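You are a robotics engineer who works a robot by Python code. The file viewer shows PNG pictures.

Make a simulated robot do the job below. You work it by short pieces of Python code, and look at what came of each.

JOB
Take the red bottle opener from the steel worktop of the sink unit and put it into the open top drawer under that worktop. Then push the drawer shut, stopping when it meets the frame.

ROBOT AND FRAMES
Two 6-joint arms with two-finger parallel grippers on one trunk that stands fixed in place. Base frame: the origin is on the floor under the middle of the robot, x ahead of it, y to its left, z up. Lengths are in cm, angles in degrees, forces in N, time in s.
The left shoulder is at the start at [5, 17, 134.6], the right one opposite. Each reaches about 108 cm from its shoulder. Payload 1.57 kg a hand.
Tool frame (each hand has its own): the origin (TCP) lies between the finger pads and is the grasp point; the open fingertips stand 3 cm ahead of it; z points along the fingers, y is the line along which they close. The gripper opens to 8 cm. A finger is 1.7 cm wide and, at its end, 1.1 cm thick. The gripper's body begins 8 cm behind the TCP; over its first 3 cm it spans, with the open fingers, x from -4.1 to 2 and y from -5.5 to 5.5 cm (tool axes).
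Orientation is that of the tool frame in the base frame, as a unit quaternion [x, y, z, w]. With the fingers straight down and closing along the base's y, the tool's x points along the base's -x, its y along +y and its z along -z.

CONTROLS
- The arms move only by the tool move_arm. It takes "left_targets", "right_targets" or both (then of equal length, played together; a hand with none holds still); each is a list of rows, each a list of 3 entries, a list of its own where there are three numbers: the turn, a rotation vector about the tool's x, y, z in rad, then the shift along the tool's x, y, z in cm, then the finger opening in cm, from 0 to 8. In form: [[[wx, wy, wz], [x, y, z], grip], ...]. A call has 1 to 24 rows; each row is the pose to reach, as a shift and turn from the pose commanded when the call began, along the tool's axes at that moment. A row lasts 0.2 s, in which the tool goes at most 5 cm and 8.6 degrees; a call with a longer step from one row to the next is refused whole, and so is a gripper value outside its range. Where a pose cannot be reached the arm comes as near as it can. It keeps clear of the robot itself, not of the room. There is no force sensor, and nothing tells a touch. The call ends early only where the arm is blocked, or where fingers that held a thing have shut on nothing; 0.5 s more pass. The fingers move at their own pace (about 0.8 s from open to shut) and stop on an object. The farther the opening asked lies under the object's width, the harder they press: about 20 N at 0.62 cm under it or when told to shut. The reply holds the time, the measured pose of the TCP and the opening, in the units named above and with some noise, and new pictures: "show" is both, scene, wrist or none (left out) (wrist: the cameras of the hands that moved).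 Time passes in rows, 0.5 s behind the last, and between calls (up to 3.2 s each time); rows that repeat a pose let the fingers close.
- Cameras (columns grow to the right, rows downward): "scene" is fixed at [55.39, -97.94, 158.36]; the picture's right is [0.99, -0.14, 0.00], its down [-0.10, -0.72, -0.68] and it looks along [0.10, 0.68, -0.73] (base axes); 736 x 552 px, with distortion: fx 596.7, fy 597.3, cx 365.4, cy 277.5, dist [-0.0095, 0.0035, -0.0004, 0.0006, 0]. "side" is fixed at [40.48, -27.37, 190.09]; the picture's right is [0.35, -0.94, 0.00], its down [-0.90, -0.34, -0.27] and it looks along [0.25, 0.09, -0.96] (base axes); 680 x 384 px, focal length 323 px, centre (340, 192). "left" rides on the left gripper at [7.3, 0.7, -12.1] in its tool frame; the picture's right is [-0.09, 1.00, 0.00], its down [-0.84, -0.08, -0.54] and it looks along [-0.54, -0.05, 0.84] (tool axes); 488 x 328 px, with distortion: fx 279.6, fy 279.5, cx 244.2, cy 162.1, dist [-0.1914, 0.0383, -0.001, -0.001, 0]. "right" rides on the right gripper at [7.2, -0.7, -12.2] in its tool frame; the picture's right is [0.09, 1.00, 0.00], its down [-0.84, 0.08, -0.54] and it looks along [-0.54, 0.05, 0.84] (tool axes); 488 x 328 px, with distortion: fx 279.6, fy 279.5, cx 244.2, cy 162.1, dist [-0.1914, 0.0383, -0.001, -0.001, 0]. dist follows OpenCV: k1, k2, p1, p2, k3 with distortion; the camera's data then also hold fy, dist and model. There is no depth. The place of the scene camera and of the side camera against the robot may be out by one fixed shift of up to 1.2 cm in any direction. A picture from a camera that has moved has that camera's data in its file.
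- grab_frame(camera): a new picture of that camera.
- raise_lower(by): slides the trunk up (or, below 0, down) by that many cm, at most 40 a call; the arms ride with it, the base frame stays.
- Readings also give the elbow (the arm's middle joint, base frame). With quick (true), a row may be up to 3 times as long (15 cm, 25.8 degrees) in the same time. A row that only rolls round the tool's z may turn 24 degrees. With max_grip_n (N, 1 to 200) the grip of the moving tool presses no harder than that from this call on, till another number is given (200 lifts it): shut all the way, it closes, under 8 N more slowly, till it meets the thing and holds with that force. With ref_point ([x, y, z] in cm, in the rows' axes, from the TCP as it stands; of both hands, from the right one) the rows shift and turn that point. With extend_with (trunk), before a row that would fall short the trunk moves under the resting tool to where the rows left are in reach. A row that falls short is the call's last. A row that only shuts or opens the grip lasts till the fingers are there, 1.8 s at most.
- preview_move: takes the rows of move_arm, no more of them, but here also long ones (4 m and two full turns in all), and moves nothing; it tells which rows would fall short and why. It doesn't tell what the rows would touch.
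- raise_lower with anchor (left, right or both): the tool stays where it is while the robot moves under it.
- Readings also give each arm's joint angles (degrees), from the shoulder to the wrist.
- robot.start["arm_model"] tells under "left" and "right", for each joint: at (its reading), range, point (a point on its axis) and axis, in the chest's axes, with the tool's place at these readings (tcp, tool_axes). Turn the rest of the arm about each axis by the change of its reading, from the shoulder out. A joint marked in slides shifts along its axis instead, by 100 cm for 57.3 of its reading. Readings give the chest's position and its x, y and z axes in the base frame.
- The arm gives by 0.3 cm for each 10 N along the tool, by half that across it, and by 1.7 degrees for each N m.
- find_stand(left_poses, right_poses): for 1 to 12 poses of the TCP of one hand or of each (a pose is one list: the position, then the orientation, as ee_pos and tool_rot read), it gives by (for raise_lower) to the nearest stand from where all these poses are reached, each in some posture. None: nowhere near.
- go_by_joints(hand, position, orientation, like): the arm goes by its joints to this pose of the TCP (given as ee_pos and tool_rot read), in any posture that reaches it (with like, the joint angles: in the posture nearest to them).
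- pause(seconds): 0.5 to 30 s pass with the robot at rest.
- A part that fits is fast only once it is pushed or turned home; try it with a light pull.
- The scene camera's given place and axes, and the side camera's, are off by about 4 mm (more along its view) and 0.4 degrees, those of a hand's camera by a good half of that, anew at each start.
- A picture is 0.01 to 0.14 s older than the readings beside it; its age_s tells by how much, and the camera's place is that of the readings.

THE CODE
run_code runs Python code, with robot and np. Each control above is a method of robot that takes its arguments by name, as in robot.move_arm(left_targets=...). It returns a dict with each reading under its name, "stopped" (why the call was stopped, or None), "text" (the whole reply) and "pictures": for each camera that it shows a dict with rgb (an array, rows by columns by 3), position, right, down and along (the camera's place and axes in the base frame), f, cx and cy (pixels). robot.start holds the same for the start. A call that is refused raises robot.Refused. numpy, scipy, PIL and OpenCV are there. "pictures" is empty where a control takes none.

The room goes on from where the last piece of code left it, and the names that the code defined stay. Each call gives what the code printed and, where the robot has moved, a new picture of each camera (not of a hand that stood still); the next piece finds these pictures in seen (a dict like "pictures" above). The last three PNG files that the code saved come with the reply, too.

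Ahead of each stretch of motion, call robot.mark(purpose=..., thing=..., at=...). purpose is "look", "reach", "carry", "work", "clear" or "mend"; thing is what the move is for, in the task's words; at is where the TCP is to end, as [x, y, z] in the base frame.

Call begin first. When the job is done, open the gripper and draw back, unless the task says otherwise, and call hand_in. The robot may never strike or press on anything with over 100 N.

Request:
begin()

```text
The code runs in /workdir/runs/start0.
time: 0.0
left_ee_pos: [79.34, 16.81, 112.44]
left_tool_rot: [0.001, 1.0, 0.001, 0.001]
left_gripper_width: 8.01
left_joint angles: [0.0, 0.0, 11.6, 7.9, 0.0, -89.8, 0.0]
left_elbow: [69.04, 16.91, 134.51]
right_ee_pos: [43.8, -58.23, 112.41]
right_tool_rot: [0.0, 1.0, -0.001, 0.0]
right_gripper_width: 8.01
right_joint angles: [46.7, 0.0, 4.7, 4.7, 0.0, -89.9, -46.7]
right_elbow: [37.23, -50.73, 134.71]
trunk travel left (down, up): [-85.1, 11.9]
chest position: [0.27, -0.07, 134.53]
chest axes: [[1.0, 0.0, -0.0013], [0.0, 1.0, 0.0006], [0.0013, -0.0006, 1.0]]
at 0 s; pictures: scene, right, left, side
```

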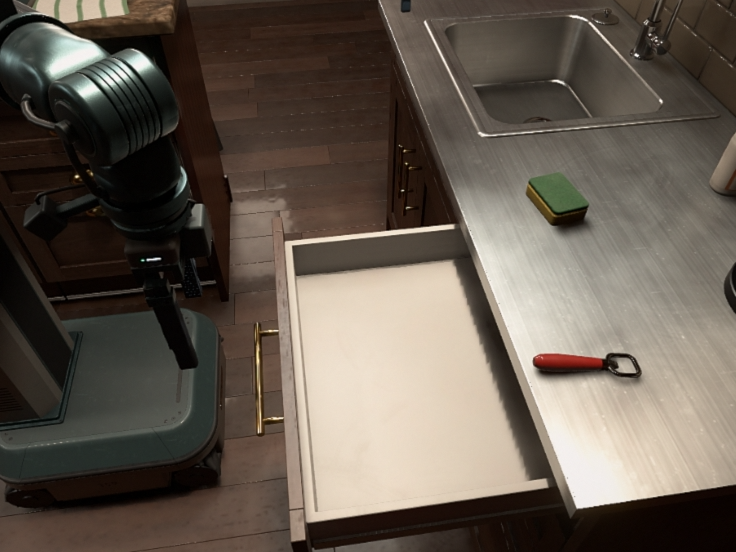

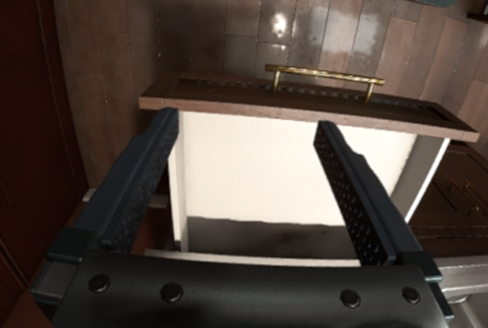

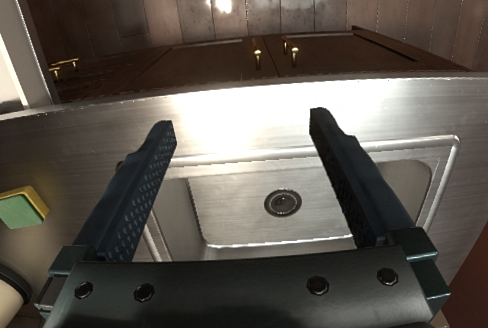

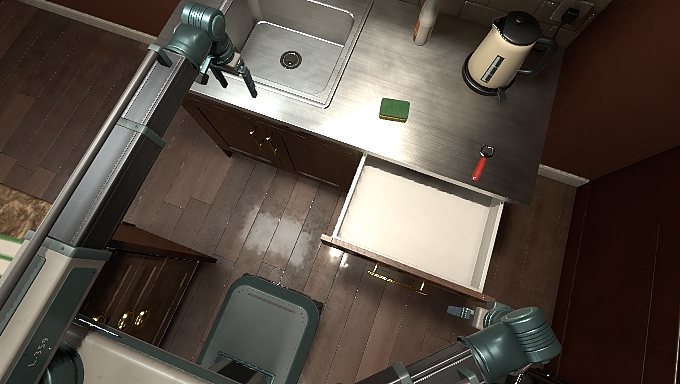

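```python
from PIL import Image
import cv2, json
S=robot.start
print(S.keys())
for k,p in S['pictures'].items():
    print(k,{a:(b if a!='rgb' else b.shape) for a,b in p.items()})
    Image.fromarray(p['rgb']).save(f'{k}0.png')
print(S['arm_model'])
def crop(p,box,s,name):
    im=Image.fromarray(p['rgb']).crop(box)
    im=im.resize((im.width*s,im.height*s),Image.BICUBIC); im.save(name)
P=S['pictures']
crop(P['scene'],(500,310,680,420),6,'a.png')
crop(P['side'],(440,120,540,220),9,'b.png')
crop(P['side'],(300,130,560,330),4,'c.png')
```

```text
dict_keys(['stopped', 'text', 'time', 'left_ee_pos', 'left_tool_rot', 'left_gripper_width', 'left_joint angles', 'left_elbow', 'right_ee_pos', 'right_tool_rot', 'right_gripper_width', 'right_joint angles', 'right_elbow', 'trunk travel left (down, up)', 'chest position', 'chest axes', 'pictures', 'arm_model'])
scene {'position': array([ 55.39, -97.94, 158.36]), 'right': array([ 0.9897, -0.1433,  0.    ]), 'down': array([-0.1045, -0.7219, -0.6841]), 'along': array([ 0.098 ,  0.677 , -0.7294]), 'f': 596.7, 'cx': 365.4, 'cy': 277.5, 'fy': 597.3, 'dist': array([-0.0095,  0.0035, -0.0004,  0.0006,  0.    ]), 'model': 'radial', 'age_s': 0.086, 'rgb': (552, 736, 3)}
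right {'position': array([ 36.66, -58.77, 124.57]), 'right': array([-0.0911,  0.9958, -0.0011]), 'down': array([0.8373, 0.0771, 0.5412]), 'along': array([ 0.5391,  0.0484, -0.8409]), 'f': 279.6, 'cx': 244.2, 'cy': 162.1, 'fy': 279.5, 'dist': array([-0.1914,  0.0383, -0.001 , -0.001 ,  0.    ]), 'model': 'radial', 'age_s': 0.022, 'rgb': (328, 488, 3)}
left {'position': array([ 71.89,  17.67, 124.76]), 'right': array([0.0904, 0.9959, 0.0011]), 'down': array([ 0.8361, -0.0765,  0.5433]), 'along': array([ 0.5412, -0.0482, -0.8395]), 'f': 279.6, 'cx': 244.2, 'cy': 162.1, 'fy': 279.5, 'dist': array([-0.1914,  0.0383, -0.001 , -0.001 ,  0.    ]), 'model': 'radial', 'age_s': 0.025, 'rgb': (328, 488, 3)}
side {'position': array([ 40.48, -27.37, 190.09]), 'right': array([ 0.3492, -0.9371,  0.    ]), 'down': array([-0.9027, -0.3364, -0.2682]), 'along': array([ 0.2513,  0.0936, -0.9634]), 'f': 323.3, 'cx': 340.0, 'cy': 192.0, 'age_s': 0.097, 'rgb': (384, 680, 3)}
{'left': {'at': [0.0, 0.0, 11.64, 7.93, -0.02, -89.81, 0.0], 'range': [[-107.0, 107.0], [0.0, 0.0], [0.0, 14.0], [0.0, 14.0], [-164.0, 164.0], [-115.0, 115.0], [-172.0, 172.0]], 'point': [[4.84, 17.08, -10.93], [4.82, 17.08, 0.07], [53.13, 17.08, 0.13], [68.97, 17.08, 0.15], [68.97, 17.08, 0.15], [78.97, 17.08, 0.17], [79.01, 17.08, -6.33]], 'axis': [[-0.0013, 0.0006, 1.0], [0.0, 0.0, 0.0], [1.0, -0.0001, 0.0013], [1.0, -0.0001, 0.0013], [-1.0, 0.0001, -0.0013], [-0.0001, -1.0, 0.0003], [-0.0047, 0.0003, 1.0]], 'slides': [False, False, True, True, False, False, False], 'tcp': [79.08, 17.07, -21.83], 'tool_axes': [[-1.0, 0.0001, -0.0047], [0.0001, 1.0, -0.0003], [0.0047, -0.0003, -1.0]]}, 'right': {'at': [46.72, 0.01, 4.68, 4.68, -0.05, -89.88, -46.67], 'range': [[-107.0, 107.0], [0.0, 0.0], [0.0, 14.0], [0.0, 14.0], [-164.0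, 164.0], [-115.0, 115.0], [-172.0, 172.0]], 'point': [[4.84, -16.92, -10.91], [4.82, -16.92, 0.09], [29.62, -43.24, 0.14], [36.58, -50.64, 0.15], [36.58, -50.64, 0.15], [43.44, -57.92, 0.17], [43.45, -57.94, -6.33]], 'axis': [[0.0013, -0.0006, -1.0], [0.0, 0.0, 0.0], [0.6856, -0.728, 0.0014], [0.6856, -0.728, 0.0014], [0.6856, -0.728, 0.0014], [-0.728, -0.6856, 0.0003], [0.0022, -0.0028, -1.0]], 'slides': [False, False, True, True, False, False, False], 'tcp': [43.49, -57.98, -21.83], 'tool_axes': [[-1.0, 0.0008, -0.0022], [0.0008, 1.0, -0.0027], [0.0022, -0.0028, -1.0]]}}
at 0 s; pictures: a.png, b.png, c.png
```

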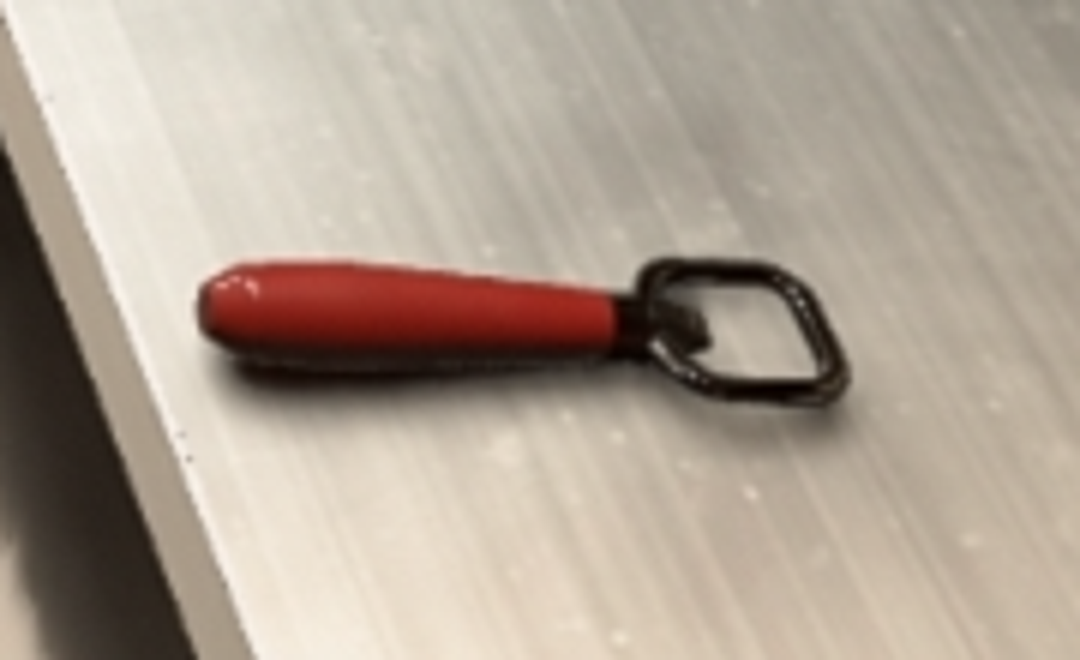

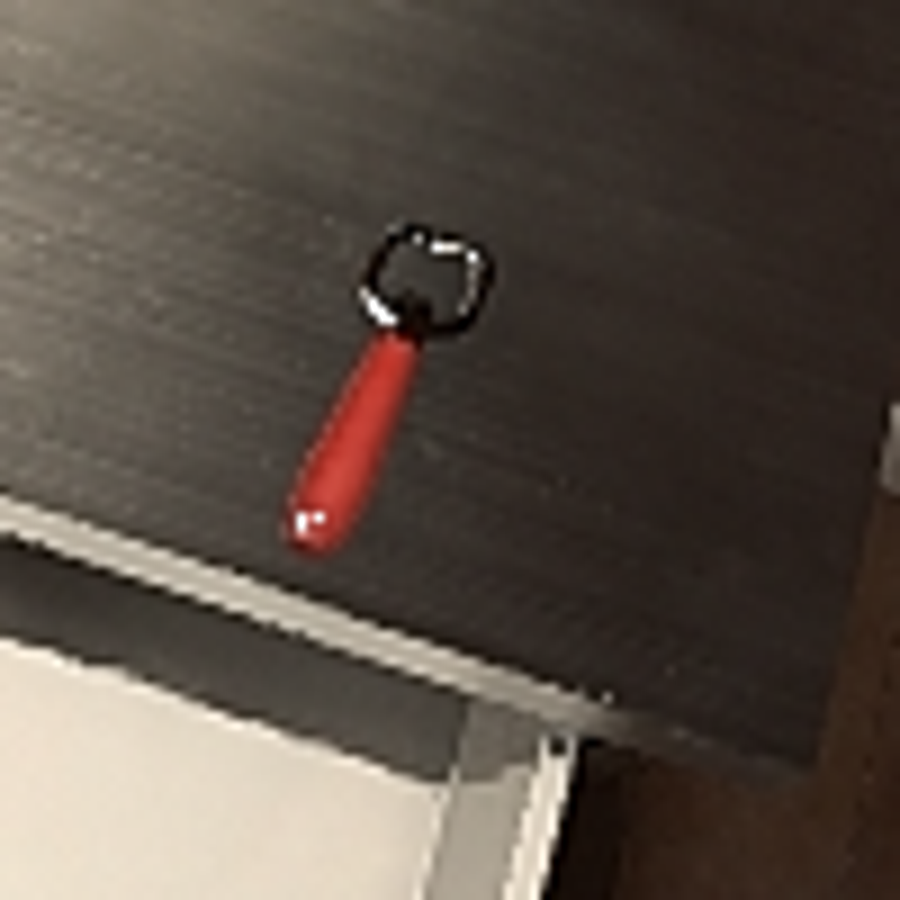

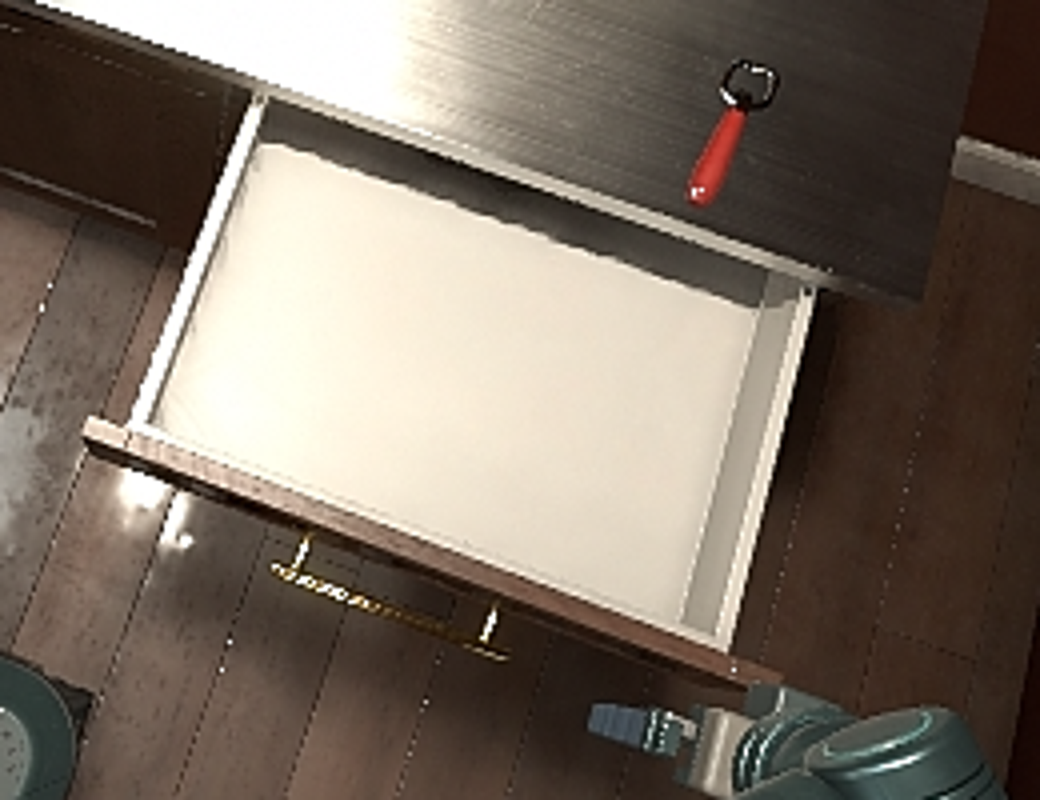

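```python
from scipy.spatial.transform import Rotation as Rot
def ray(p,uv):
    K=np.array([[p['f'],0,p['cx']],[0,p.get('fy',p['f']),p['cy']],[0,0,1.]])
    d=np.array(p.get('dist',np.zeros(5)),float)
    x=cv2.undistortPointsIter(np.array([[uv]],float),K,d,None,None,(3,100,1e-9))[0,0]
    v=x[0]*np.array(p['right'])+x[1]*np.array(p['down'])+np.array(p['along'])
    return np.array(p['position'],float),v/np.linalg.norm(v)
def proj(p,X):
    K=np.array([[p['f'],0,p['cx']],[0,p.get('fy',p['f']),p['cy']],[0,0,1.]])
    d=np.array(p.get('dist',np.zeros(5)),float)
    X=np.atleast_2d(np.array(X,float))-p['position']
    c=np.stack([X@p['right'],X@p['down'],X@p['along']],1)
    return cv2.projectPoints(c,np.zeros(3),np.zeros(3),K,d)[0][:,0]
def tri(*obs):
    A=np.zeros((3,3));b=np.zeros(3);R=[]
    for p,uv in obs:
        o,v=ray(p,uv);M=np.eye(3)-np.outer(v,v);A+=M;b+=M@o;R.append((o,M))
    X=np.linalg.solve(A,b)
    return X.round(2),[round(float(np.linalg.norm(M@(X-o))),2) for o,M in R]
def onz(p,uv,z):
    o,v=ray(p,uv);return (o+v*(z-o[2])/v[2]).round(2)
sc,sd,rt,lf=P['scene'],P['side'],P['right'],P['left']
A=lambda x,y:(500+x/6-.5,310+y/6-.5)
B=lambda x,y:(440+x/9-.5,120+y/9-.5)
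C=lambda x,y:(300+x/4-.5,130+y/4-.5)
print('butt',tri((sc,A(200,308)),(sd,B(305,552))))
print('neck',tri((sc,A(615,322)),(sd,B(402,338))))
print('ring c',tri((sc,A(745,330)),(sd,B(428,280))))
print('ring end',tri((sc,A(820,330)),(sd,B(445,243))))
print('top corner',tri((sc,(576.5,508)),(sd,B(815,768))))
print('handle L',tri((sc,(257.5,323)),(sd,C(272,568)),(rt,(384,82))))
print('handle R',tri((sc,(260,435)),(sd,C(508,657)),(rt,(265,67))))
print('front top left',tri((sc,(277,217)),(sd,C(87,425)),(rt,(478,137))))
crop(sc,(230,200,400,552),4,'a.png')
crop(sc,(430,200,620,552),4,'b.png')
crop(rt,(100,40,488,280),4,'c.png')
```

```text
butt (array([ 83.7 , -55.85,  93.55]), [0.06, 0.06])
neck (array([ 92.86, -57.25,  93.13]), [0.02, 0.02])
ring c (array([ 95.66, -57.71,  92.83]), [0.13, 0.13])
ring end (array([ 97.3 , -57.95,  92.83]), [0.14, 0.14])
top corner (array([ 82.76, -74.76,  91.98]), [0.09, 0.09])
handle L (array([ 46.66, -34.67,  81.7 ]), [0.22, 0.07, 0.27])
handle R (array([ 46.68, -54.68,  81.48]), [0.14, 0.1, 0.05])
front top left (array([ 51.41, -16.94,  88.48]), [0.43, 0.14, 0.45])
at 0 s; pictures: a.png, b.png, c.png
```

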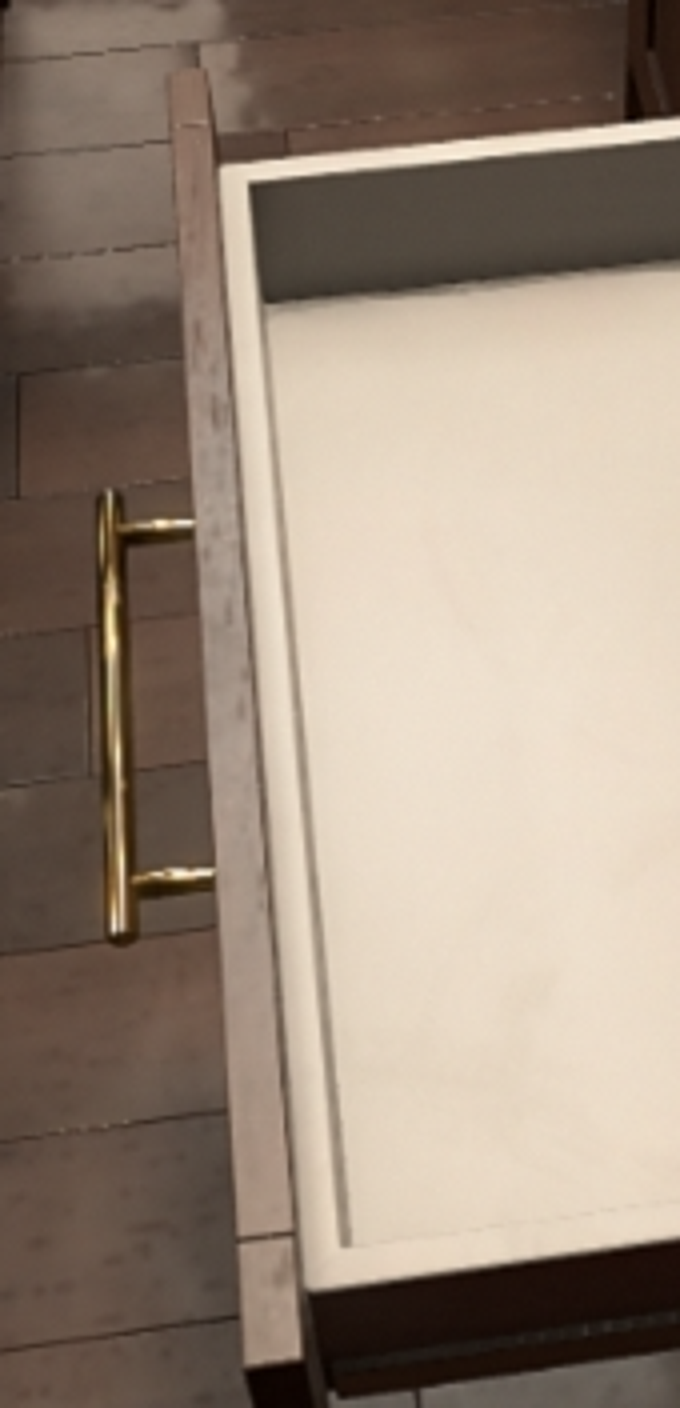

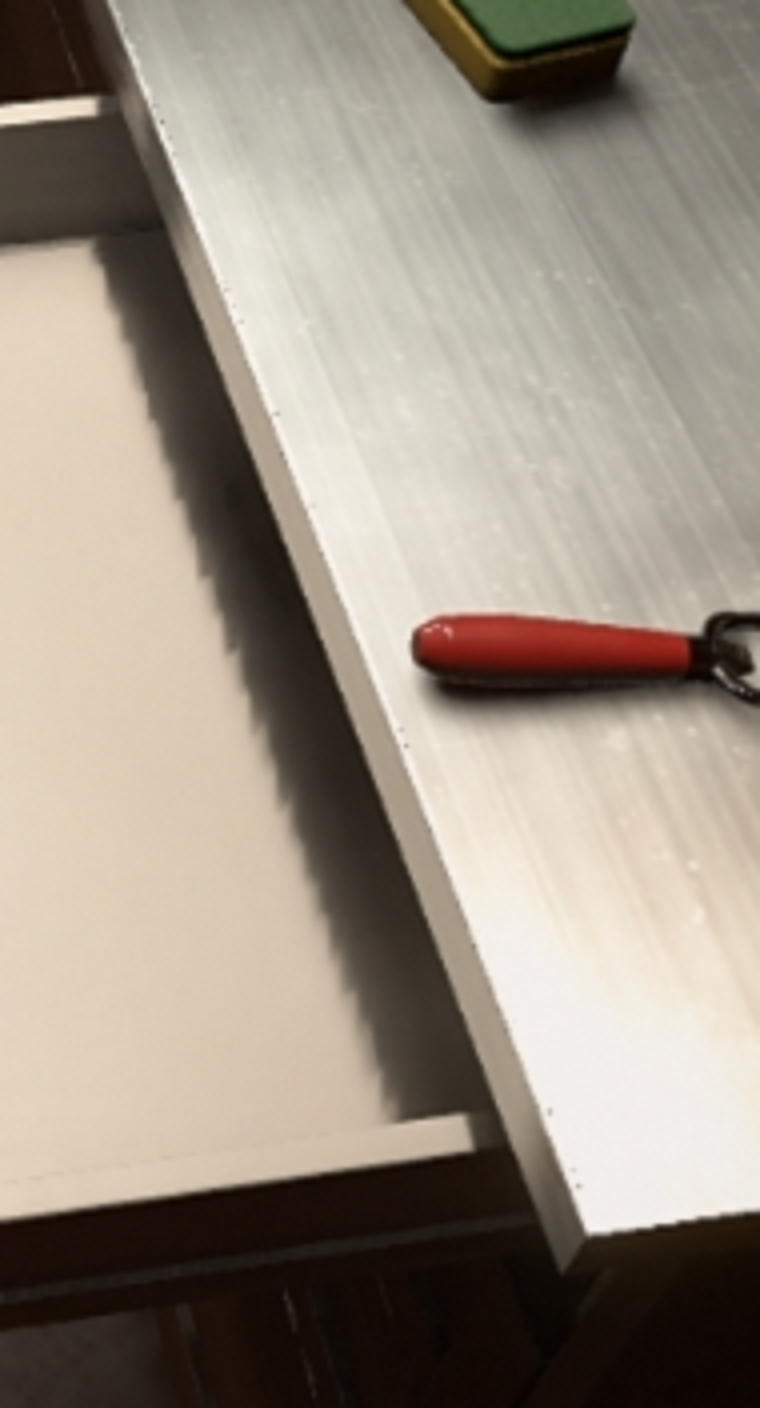

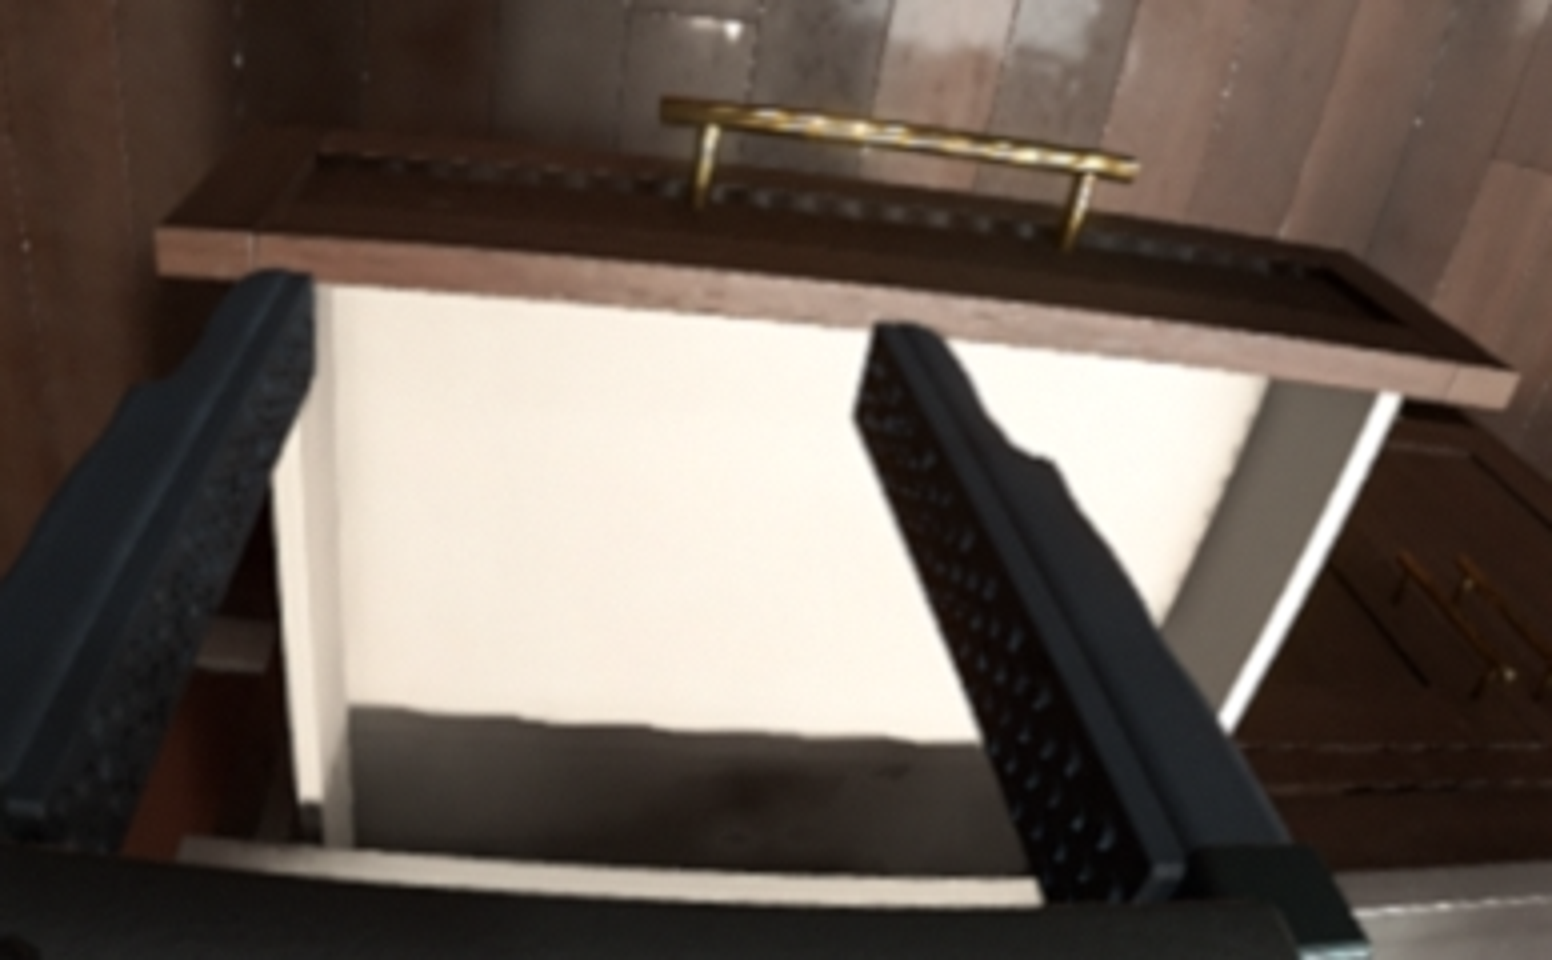

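```python
A2=lambda x,y:(230+x/4-.5,200+y/4-.5)
B2=lambda x,y:(430+x/4-.5,200+y/4-.5)
C2=lambda x,y:(100+x/4-.5,40+y/4-.5)
print('front top L outer',tri((sc,A2(171,70)),(sd,C(82,436)),(rt,C2(1521,372))))
print('front top L inner',tri((sc,A2(207,68)),(sd,C(91,415)),(rt,C2(1506,407))))
print('front top R outer',tri((sc,A2(245,1367)),(rt,C2(157,227))))
print('front top R inner',tri((sc,A2(303,1360)),(rt,C2(158,274))))
print('handle L',tri((sc,A2(110,492)),(rt,C2(1137,170))), tri((sc,A2(110,492)),(sd,C(272,568))))
print('handle R',tri((sc,A2(122,936)),(rt,C2(661,111))), tri((sc,A2(122,936)),(sd,C(508,657))))
print('box inner top L',tri((sc,A2(249,184)),(sd,C(146,424))))
print('box inner top R',tri((sc,A2(342,1247)),(sd,C(714,638))))
X,_=tri((sc,A2(249,184)),(sd,C(146,424)))
for z in [76,77,78,79,80]:
    print(z,onz(sc,A2(268,304),z),onz(sc,B2(90,235),z),onz(rt,C2(1268,378),z),onz(rt,C2(1165,620),z),'|',onz(sd,C(682,622),z),onz(sd,C(757,308),z),onz(rt,C2(350,705),z))
for z in [85,86,87]:
    print(z,onz(sc,A2(249,184),z),onz(sc,B2(100,115),z),onz(rt,C2(1382,393),z),onz(rt,C2(1220,715),z),onz(sd,C(146,424),z),'|',onz(sc,A2(342,1247),z),onz(sd,C(714,638),z),onz(sc,B2(465,1113),z))
for z in [91.5,92,92.5]:
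    print('edge',z,onz(sc,B2(587,1236),z),onz(sc,B2(115,0),z),onz(sc,(380,0),z),onz(sd,C(920,298),z),onz(sd,C(60,0),z),onz(lf,(244,85),z))
print(robot.find_stand(right_poses=[[89,-56.7,95.2,0,1,0,0]]))
print(robot.find_stand(right_poses=[[66,-50,82,0,1,0,0]]))
print(robot.find_stand(right_poses=[[42,-45,82,0,1,0,0]]))
```

```text
front top L outer (array([ 50.54, -16.89,  88.44]), [0.51, 0.07, 0.51])
front top L inner (array([ 52.21, -16.97,  88.53]), [0.44, 0.18, 0.45])
front top R outer (array([ 50.5 , -72.33,  88.04]), [0.06, 0.06])
front top R inner (array([ 52.19, -72.41,  88.19]), [0.09, 0.09])
handle L (array([ 46.55, -35.24,  82.54]), [0.25, 0.25]) (array([ 46.65, -34.6 ,  82.1 ]), [0.03, 0.03])
handle R (array([ 46.63, -54.78,  82.05]), [0.02, 0.02]) (array([ 46.66, -54.59,  81.72]), [0.09, 0.09])
box inner top L (array([ 53.51, -21.13,  85.82]), [0.07, 0.07])
box inner top R (array([ 53.45, -68.23,  85.38]), [0.02, 0.02])
76 [ 53.58 -19.11  76.  ] [ 83.92 -18.83  76.  ] [ 57.52 -20.56  76.  ] [ 73.77 -20.31  76.  ] | [ 54.96 -69.03  76.  ] [ 83.93 -68.62  76.  ] [ 84.32 -68.24  76.  ]
77 [ 53.6  -20.07  77.  ] [ 83.57 -19.79  77.  ] [ 57.09 -21.34  77.  ] [ 73.  -21.1  77. ] | [ 54.83 -68.67  77.  ] [ 83.55 -68.26  77.  ] [ 83.33 -68.05  77.  ]
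78 [ 53.63 -21.02  78.  ] [ 83.22 -20.75  78.  ] [ 56.66 -22.13  78.  ] [ 72.24 -21.89  78.  ] | [ 54.7 -68.3  78. ] [ 83.17 -67.89  78.  ] [ 82.35 -67.85  78.  ]
79 [ 53.65 -21.98  79.  ] [ 82.88 -21.71  79.  ] [ 56.23 -22.92  79.  ] [ 71.48 -22.68  79.  ] | [ 54.58 -67.94  79.  ] [ 82.79 -67.53  79.  ] [ 81.37 -67.66  79.  ]
80 [ 53.67 -22.94  80.  ] [ 82.53 -22.67  80.  ] [ 55.8 -23.7  80. ] [ 70.71 -23.48  80.  ] | [ 54.45 -67.57  80.  ] [ 82.41 -67.17  80.  ] [ 80.39 -67.46  80.  ]
85 [ 53.42 -20.28  85.  ] [ 83.12 -19.99  85.  ] [ 53.64 -21.31  85.  ] [ 73.04 -21.32  85.  ] [ 53.68 -21.07  85.  ] | [ 53.42 -68.08  85.  ] [ 53.52 -68.38  85.  ] [ 83.11 -68.03  85.  ]
86 [ 53.45 -21.34  86.  ] [ 82.74 -21.05  86.  ] [ 53.21 -22.26  86.  ] [ 72.12 -22.27  86.  ] [ 53.55 -21.13  86.  ] | [ 53.44 -68.49  86.  ] [ 53.39 -67.99  86.  ] [ 82.73 -68.43  86.  ]
87 [ 53.47 -22.39  87.  ] [ 82.36 -22.11  87.  ] [ 52.78 -23.21  87.  ] [ 71.2  -23.21  87.  ] [ 53.43 -21.19  87.  ] | [ 53.47 -68.9   87.  ] [ 53.27 -67.6   87.  ] [ 82.35 -68.84  87.  ]
edge 91.5 [ 82.8  -74.66  91.5 ] [ 83.14 -19.7   91.5 ] [83.15 66.19 91.5 ] [ 83.27 -74.79  91.5 ] [83.55 -2.22 91.5 ] [82.2  16.75 91.5 ]
edge 92 [ 82.6  -74.83  92.  ] [ 82.93 -20.29  92.  ] [82.95 64.96 92.  ] [ 83.06 -74.55  92.  ] [83.34 -2.35 92.  ] [82.04 16.76 92.  ]
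edge 92.5 [ 82.39 -75.    92.5 ] [ 82.72 -20.87  92.5 ] [82.74 63.74 92.5 ] [ 82.84 -74.31  92.5 ] [83.12 -2.47 92.5 ] [81.89 16.78 92.5 ]
{'stopped': None, 'text': 'by: None', 'by': None, 'pictures': {}}
{'stopped': None, 'text': 'by: None', 'by': None, 'pictures': {}}
{'stopped': None, 'text': 'by: None', 'by': None, 'pictures': {}}
at 0 s; pictures: scene, side
```

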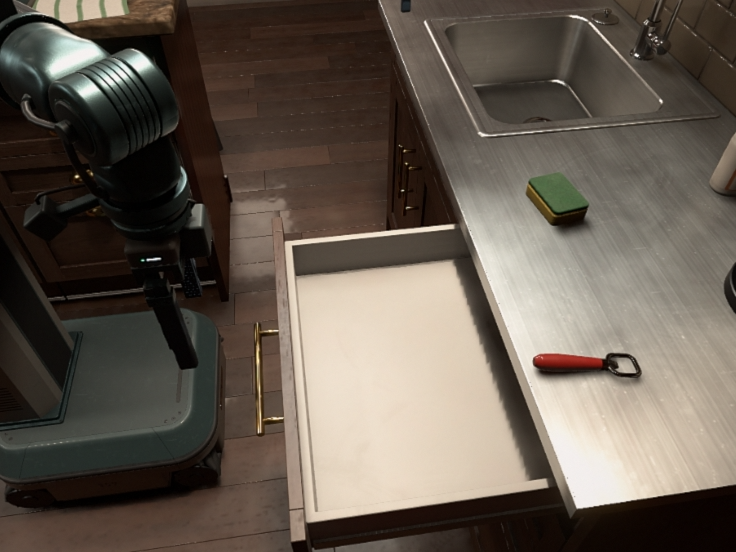

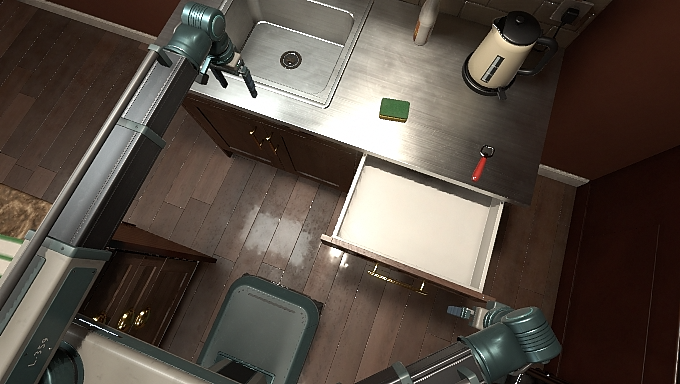

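```python
def rel(p0,R0,p,R,g):
    return [list(map(float,(R0.inv()*R).as_rotvec())),list(map(float,R0.inv().apply(np.array(p,float)-p0))),float(g)]
pR0=np.array(S['right_ee_pos']);RR0=Rot.from_quat(S['right_tool_rot'])
pL0=np.array(S['left_ee_pos']);RL0=Rot.from_quat(S['left_tool_rot'])
DOWN=Rot.from_quat([0,1,0,0])
def ori(yaw,tilt):
    return Rot.from_euler('z',yaw,degrees=True)*Rot.from_euler('y',-tilt,degrees=True)*DOWN
print(ori(-8.8,20).as_matrix().round(3))
for dz in [-1,-2,-4,-6,-10,-20]:
    r=robot.preview_move(right_targets=[rel(pR0,RR0,pR0+[0,0,dz],DOWN,8)])
    print(dz,r['text'])
for t in [0,15,20,25]:
    z=134.4-22*np.cos(np.radians(t))
    r=robot.preview_move(right_targets=[rel(pR0,RR0,[88,-56.6,z],ori(-8.8,t),8)])
    print(t,z,r['text'])
for z in [112.4,111,109,107.4,105,102.4,97.4,92.4,82.4]:
    print(z,robot.find_stand(right_poses=[[66,-50,z,0,1,0,0]])['text'])
```

```text
[[-0.929  0.153  0.338]
 [ 0.144  0.988 -0.052]
 [-0.342  0.    -0.94 ]]
-1 right hand would fall short: row 1 (row 1: the arm can't take that pose from this posture; short by 1.0 cm and 0.0 degrees; no clear posture reaches the last pose from here; with extend_with the robot looks for a place from which the rows are in reach)
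-2 right hand would fall short: row 1 (row 1: the arm can't take that pose from this posture; short by 2.0 cm and 0.0 degrees; no clear posture reaches the last pose from here; with extend_with the robot looks for a place from which the rows are in reach)
-4 right hand would fall short: row 1 (row 1: the arm can't take that pose from this posture; short by 4.0 cm and 0.0 degrees; no clear posture reaches the last pose from here; with extend_with the robot looks for a place from which the rows are in reach)
-6 right hand would fall short: row 1 (row 1: the arm can't take that pose from this posture; short by 6.0 cm and 0.0 degrees; no clear posture reaches the last pose from here; with extend_with the robot looks for a place from which the rows are in reach)
-10 right hand would fall short: row 1 (row 1: the arm can't take that pose from this posture; short by 10.0 cm and 0.0 degrees; the last pose is in reach with the trunk moved by -10.0 cm; with extend_with the robot looks for a place from which the rows are in reach)
-20 right hand would fall short: row 1 (row 1: the arm can't take that pose from this posture; short by 20.0 cm and 0.0 degrees; the last pose is in reach with the trunk moved by -20.0 cm; with extend_with the robot looks for a place from which the rows are in reach)
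0 112.4 right hand would fall short: row 1 (row 1: joint 2, 3 at its end (1 is at the shoulder); short by 5.0 cm and 1.0 degrees; no clear posture reaches the last pose from here; with extend_with the robot looks for a place from which the rows are in reach)
15 113.1496318216405 every row is in reach
20 113.72676234271002 right hand would fall short: row 1 (row 1: the arm can't take that pose from this posture; short by 35.7 cm and 18.0 degrees; another posture of the arm reaches the last pose; with extend_with the robot looks for a place from which the rows are in reach)
25 114.4612286851937 right hand would fall short: row 1 (row 1: the arm can't take that pose from this posture; short by 39.4 cm and 24.0 degrees; another posture of the arm reaches the last pose; with extend_with the robot looks for a place from which the rows are in reach)
112.4 by: None
111 by: None
109 by: None
107.4 by: None
105 by: None
102.4 by: None
97.4 by: None
92.4 by: None
82.4 by: None
at 0 s; pictures: scene, side
```

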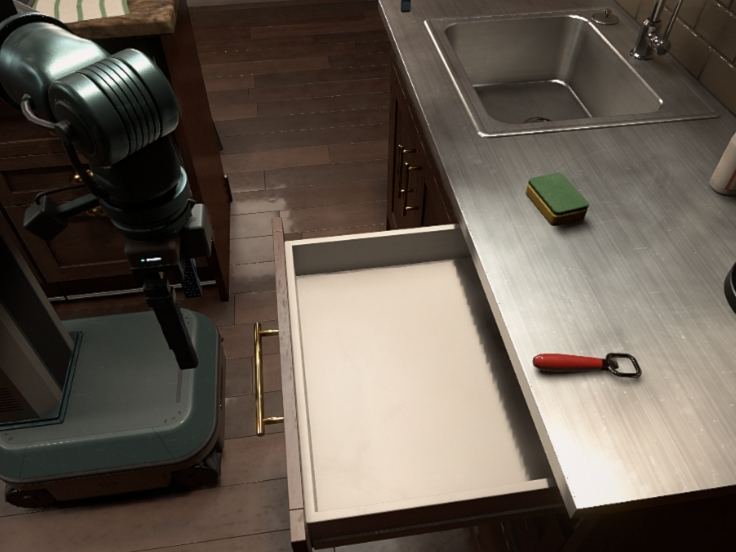

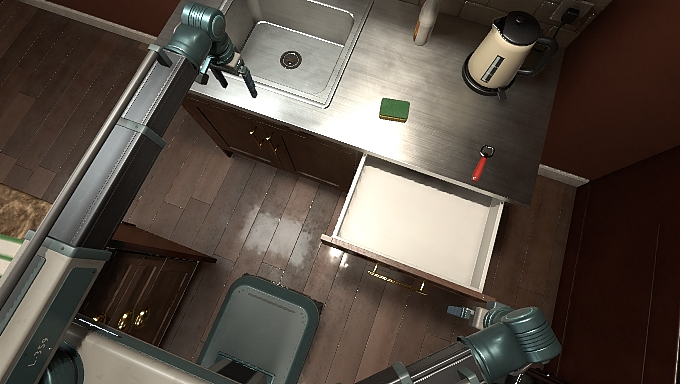

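```python
from PIL import ImageDraw
def fingerpts(p,R,w):
    out=[]
    for s in (-1,1):
        for x in (-.85,.85):
            for y in (w/2,w/2+1.1):
                out.append(np.array(p)+R.apply([x,s*y,3]))
    return np.array(out)
def over(p,box,s,pts,name,gam=1.0,col=(0,255,0)):
    a=(255*(p['rgb']/255.)**gam).astype(np.uint8)
    im=Image.fromarray(a).crop(box); im=im.resize((im.width*s,im.height*s),Image.BICUBIC)
    d=ImageDraw.Draw(im)
    if len(pts):
        for u,v in proj(p,pts):
            x=(u+.5-box[0])*s;y=(v+.5-box[1])*s
            d.ellipse([x-2,y-2,x+2,y+2],fill=col)
    im.save(name)
over(sc,(120,260,230,390),8,fingerpts(pR0,RR0,8),'a.png',.5)
over(sd,(430,285,500,340),14,fingerpts(pR0,RR0,8),'b.png',.7)
over(sd,(200,55,275,110),14,fingerpts(pL0,RL0,8),'c.png',.7)
```

```text
at 0 s; pictures: a.png, b.png, c.png
```

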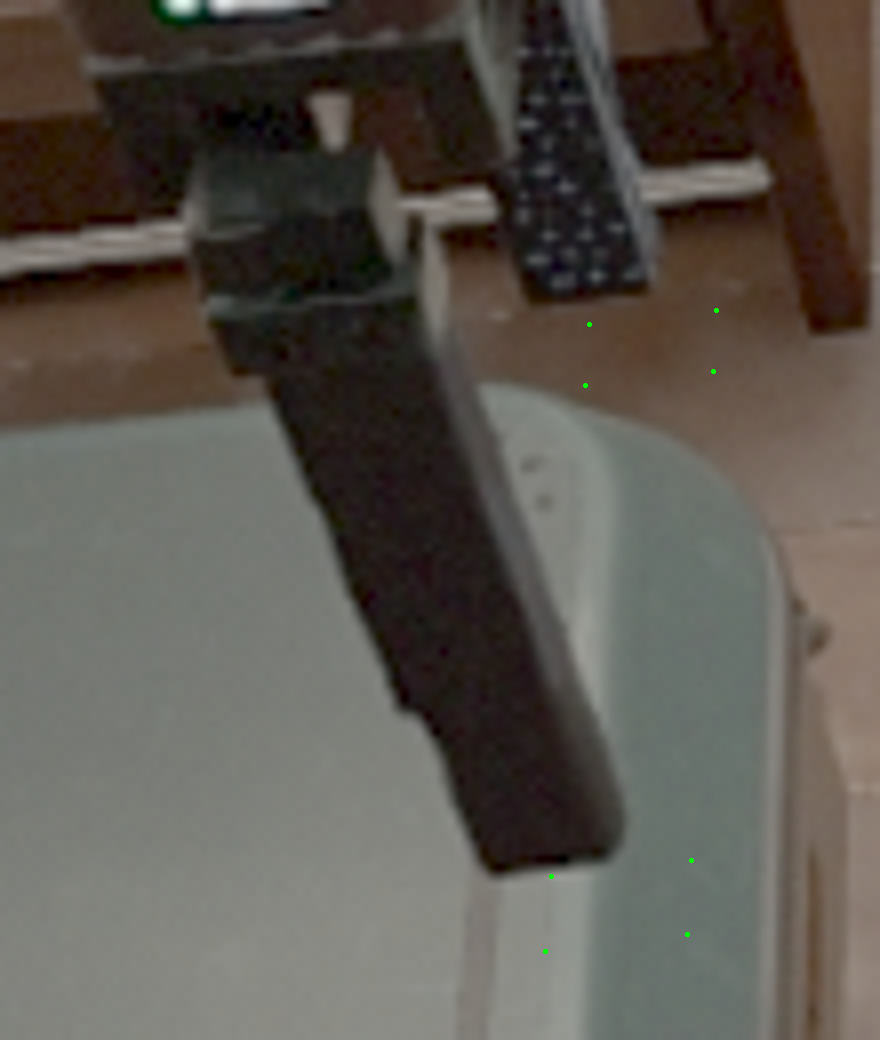

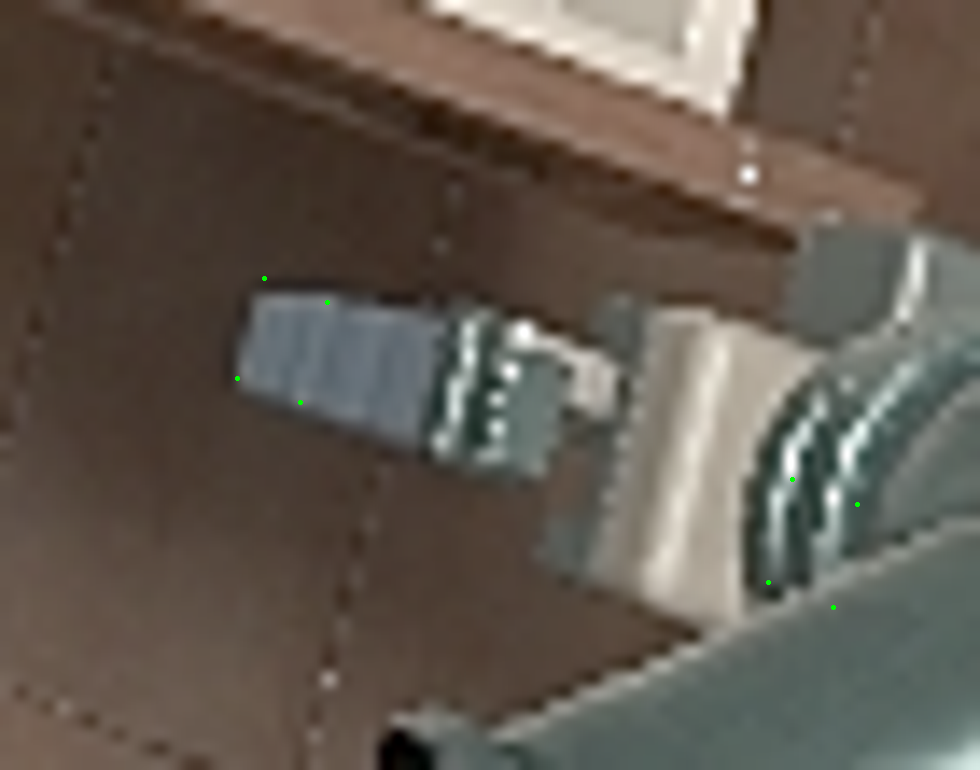

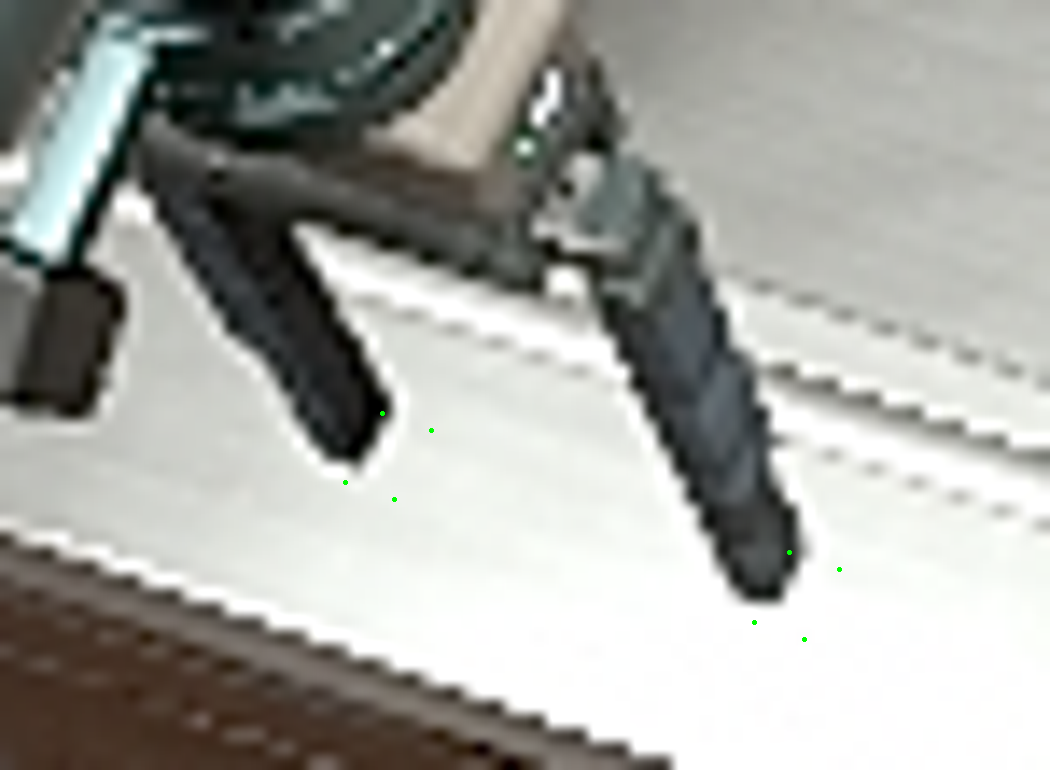

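```python
cv=lambda box,s:(lambda x,y:(box[0]+x/s-.5,box[1]+y/s-.5))
a=cv((120,260),8);b=cv((430,285),14)
print('R +y finger inner tip centre seen', tri((sc,a(590,297)),(sd,b(300,348))), 'true',pR0+RR0.apply([0,4,3]))
over(rt,(100,80,400,260),4,fingerpts(pR0,RR0,8),'a.png',.6)
over(lf,(100,80,400,260),4,fingerpts(pL0,RL0,8),'b.png',.6)
LW=22.0
def ease(n):
    s=np.arange(1,n+1)/n
    return 0.5*(s*s*(3-2*s))+0.5*(0.5-0.5*np.cos(np.pi*s))
def path(p0,R0,a,b,n,g0,g1=None):
    # a,b: (x,y,yaw,tilt); height follows from the lean, as the arm has no lift of its own
    a=np.array(a,float);b=np.array(b,float);rows=[]
    g1=g0 if g1 is None else g1
    for s in ease(n):
        x,y,yw,t=a+(b-a)*s
        z=p0[2]+LW*(np.cos(np.radians(a[3]))-np.cos(np.radians(t)))
        rows.append(rel(p0,R0,[x,y,z],ori(yw,t),g0+(g1-g0)*s))
    return rows
rowsR=path(pR0,DOWN,(pR0[0],pR0[1],0,0),(89.0,-56.9,-8.8,15),16,8,5.5)
rowsL=path(pL0,DOWN,(pL0[0],pL0[1],0,0),(66,pL0[1],0,0),16,8)
print(robot.preview_move(right_targets=rowsR,left_targets=rowsL)['text'])
```

```text
R +y finger inner tip centre seen (array([ 43.48, -53.67, 110.57]), [0.26, 0.26]) true [ 43.8        -54.23600799 109.40200601]
every row is in reach
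at 0 s; pictures: scene, side, a.png, b.png
```

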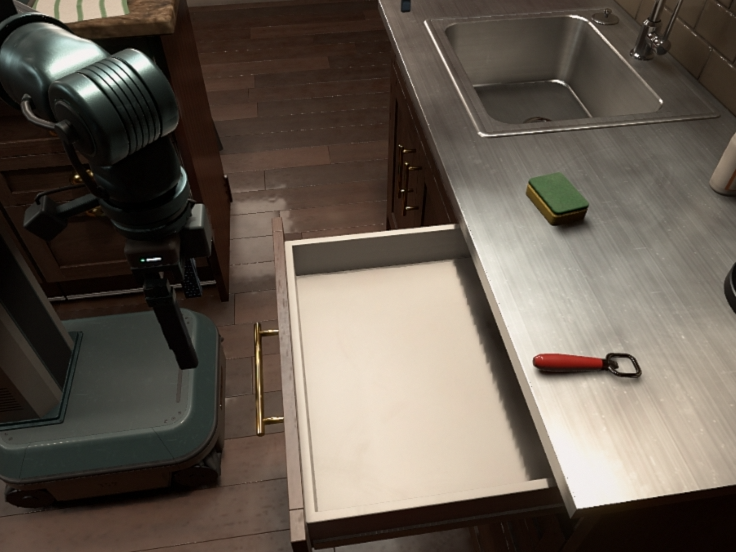

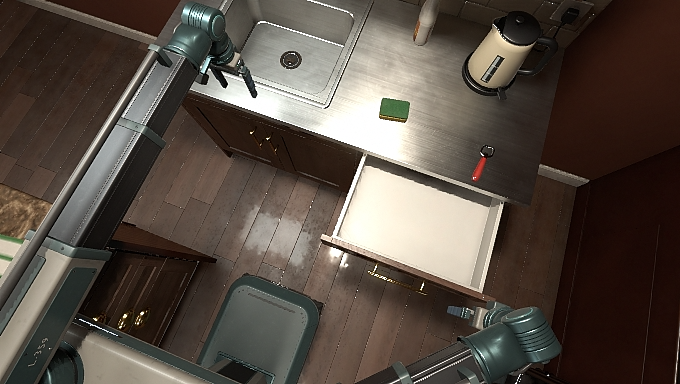

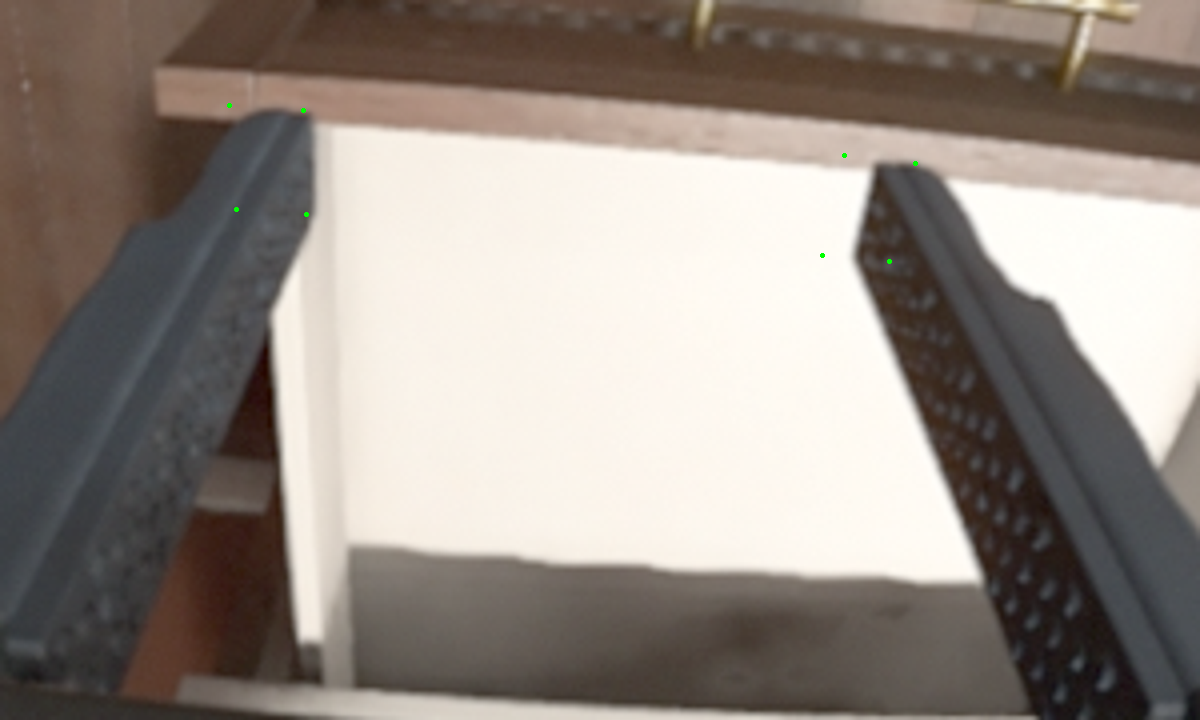

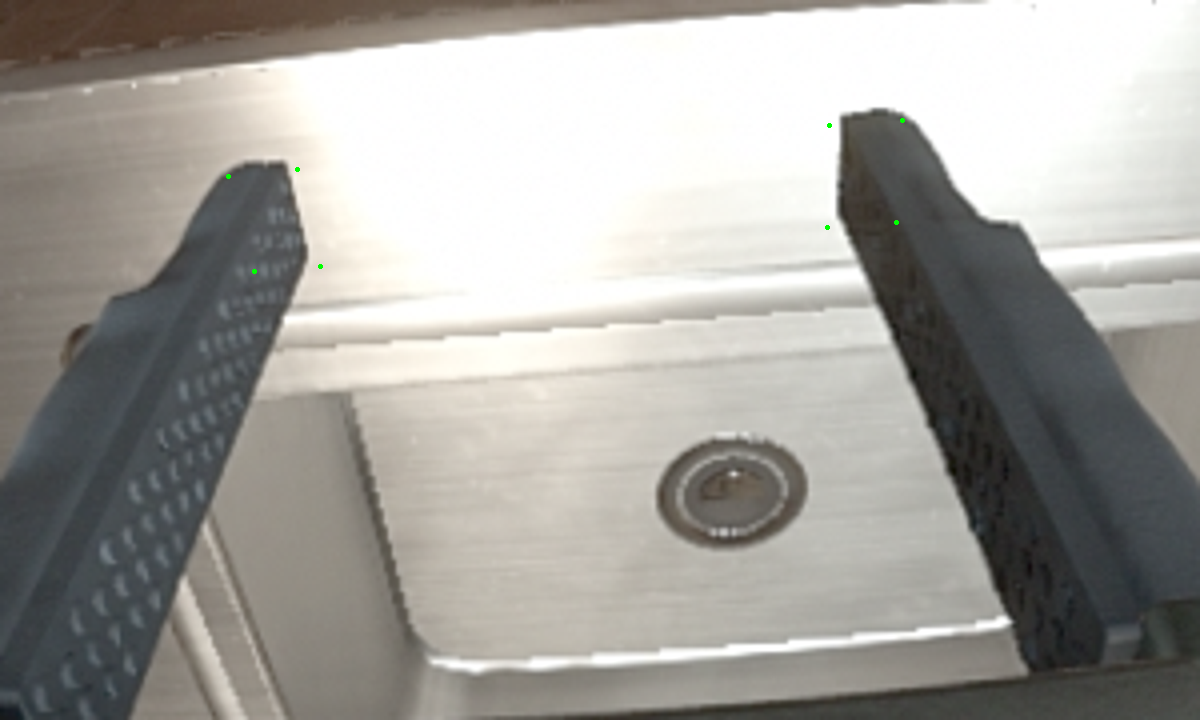

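```python
G=(89.2,-57.05,-8.8,15)
rowsR=path(pR0,DOWN,(pR0[0],pR0[1],0,0),G,15,8,6)
rowsL=path(pL0,DOWN,(pL0[0],pL0[1],0,0),(67,pL0[1],0,0),15,8)
pv=robot.preview_move(right_targets=rowsR,left_targets=rowsL)['text'];print(pv)
if 'every row' in pv:
    robot.mark(purpose='reach',thing='red bottle opener',at=[89.2,-57.05,94.6])
    r1=robot.move_arm(right_targets=rowsR,left_targets=rowsL);print(r1['text'])
```

```text
every row is in reach
time: 4.0
left_ee_pos: [66.9, 17.0, 112.46]
left_tool_rot: [0.001, 1.0, 0.001, 0.001]
left_gripper_width: 8.01
left_joint angles: [0.0, 0.0, 8.0, 4.4, -0.1, -89.8, 0.0]
left_elbow: [56.62, 17.21, 134.54]
right_ee_pos: [88.83, -56.98, 113.13]
right_tool_rot: [0.077, 0.988, -0.011, 0.13]
right_gripper_width: 6.22
right_joint angles: [26.5, 0.0, 13.5, 13.5, 4.6, -75.6, -18.2]
right_elbow: [74.07, -51.28, 134.47]
right hand out of reach, approached as far as the arm can: row 15 (row 15: joint 2, 3 at its end (1 is at the shoulder); short by 0.4 cm and 0.0 degrees)
left joints allow a turn about the tool's z of: [170.0, -170.0]
right joints allow a turn about the tool's z of: [190.0, -150.0]
trunk travel left (down, up): [-85.1, 11.9]
chest position: [0.32, -0.07, 134.53]
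chest axes: [[1.0, 0.0, -0.0017], [0.0, 1.0, 0.0006], [0.0017, -0.0006, 1.0]]
at 4 s; pictures: scene, right, left, side
```

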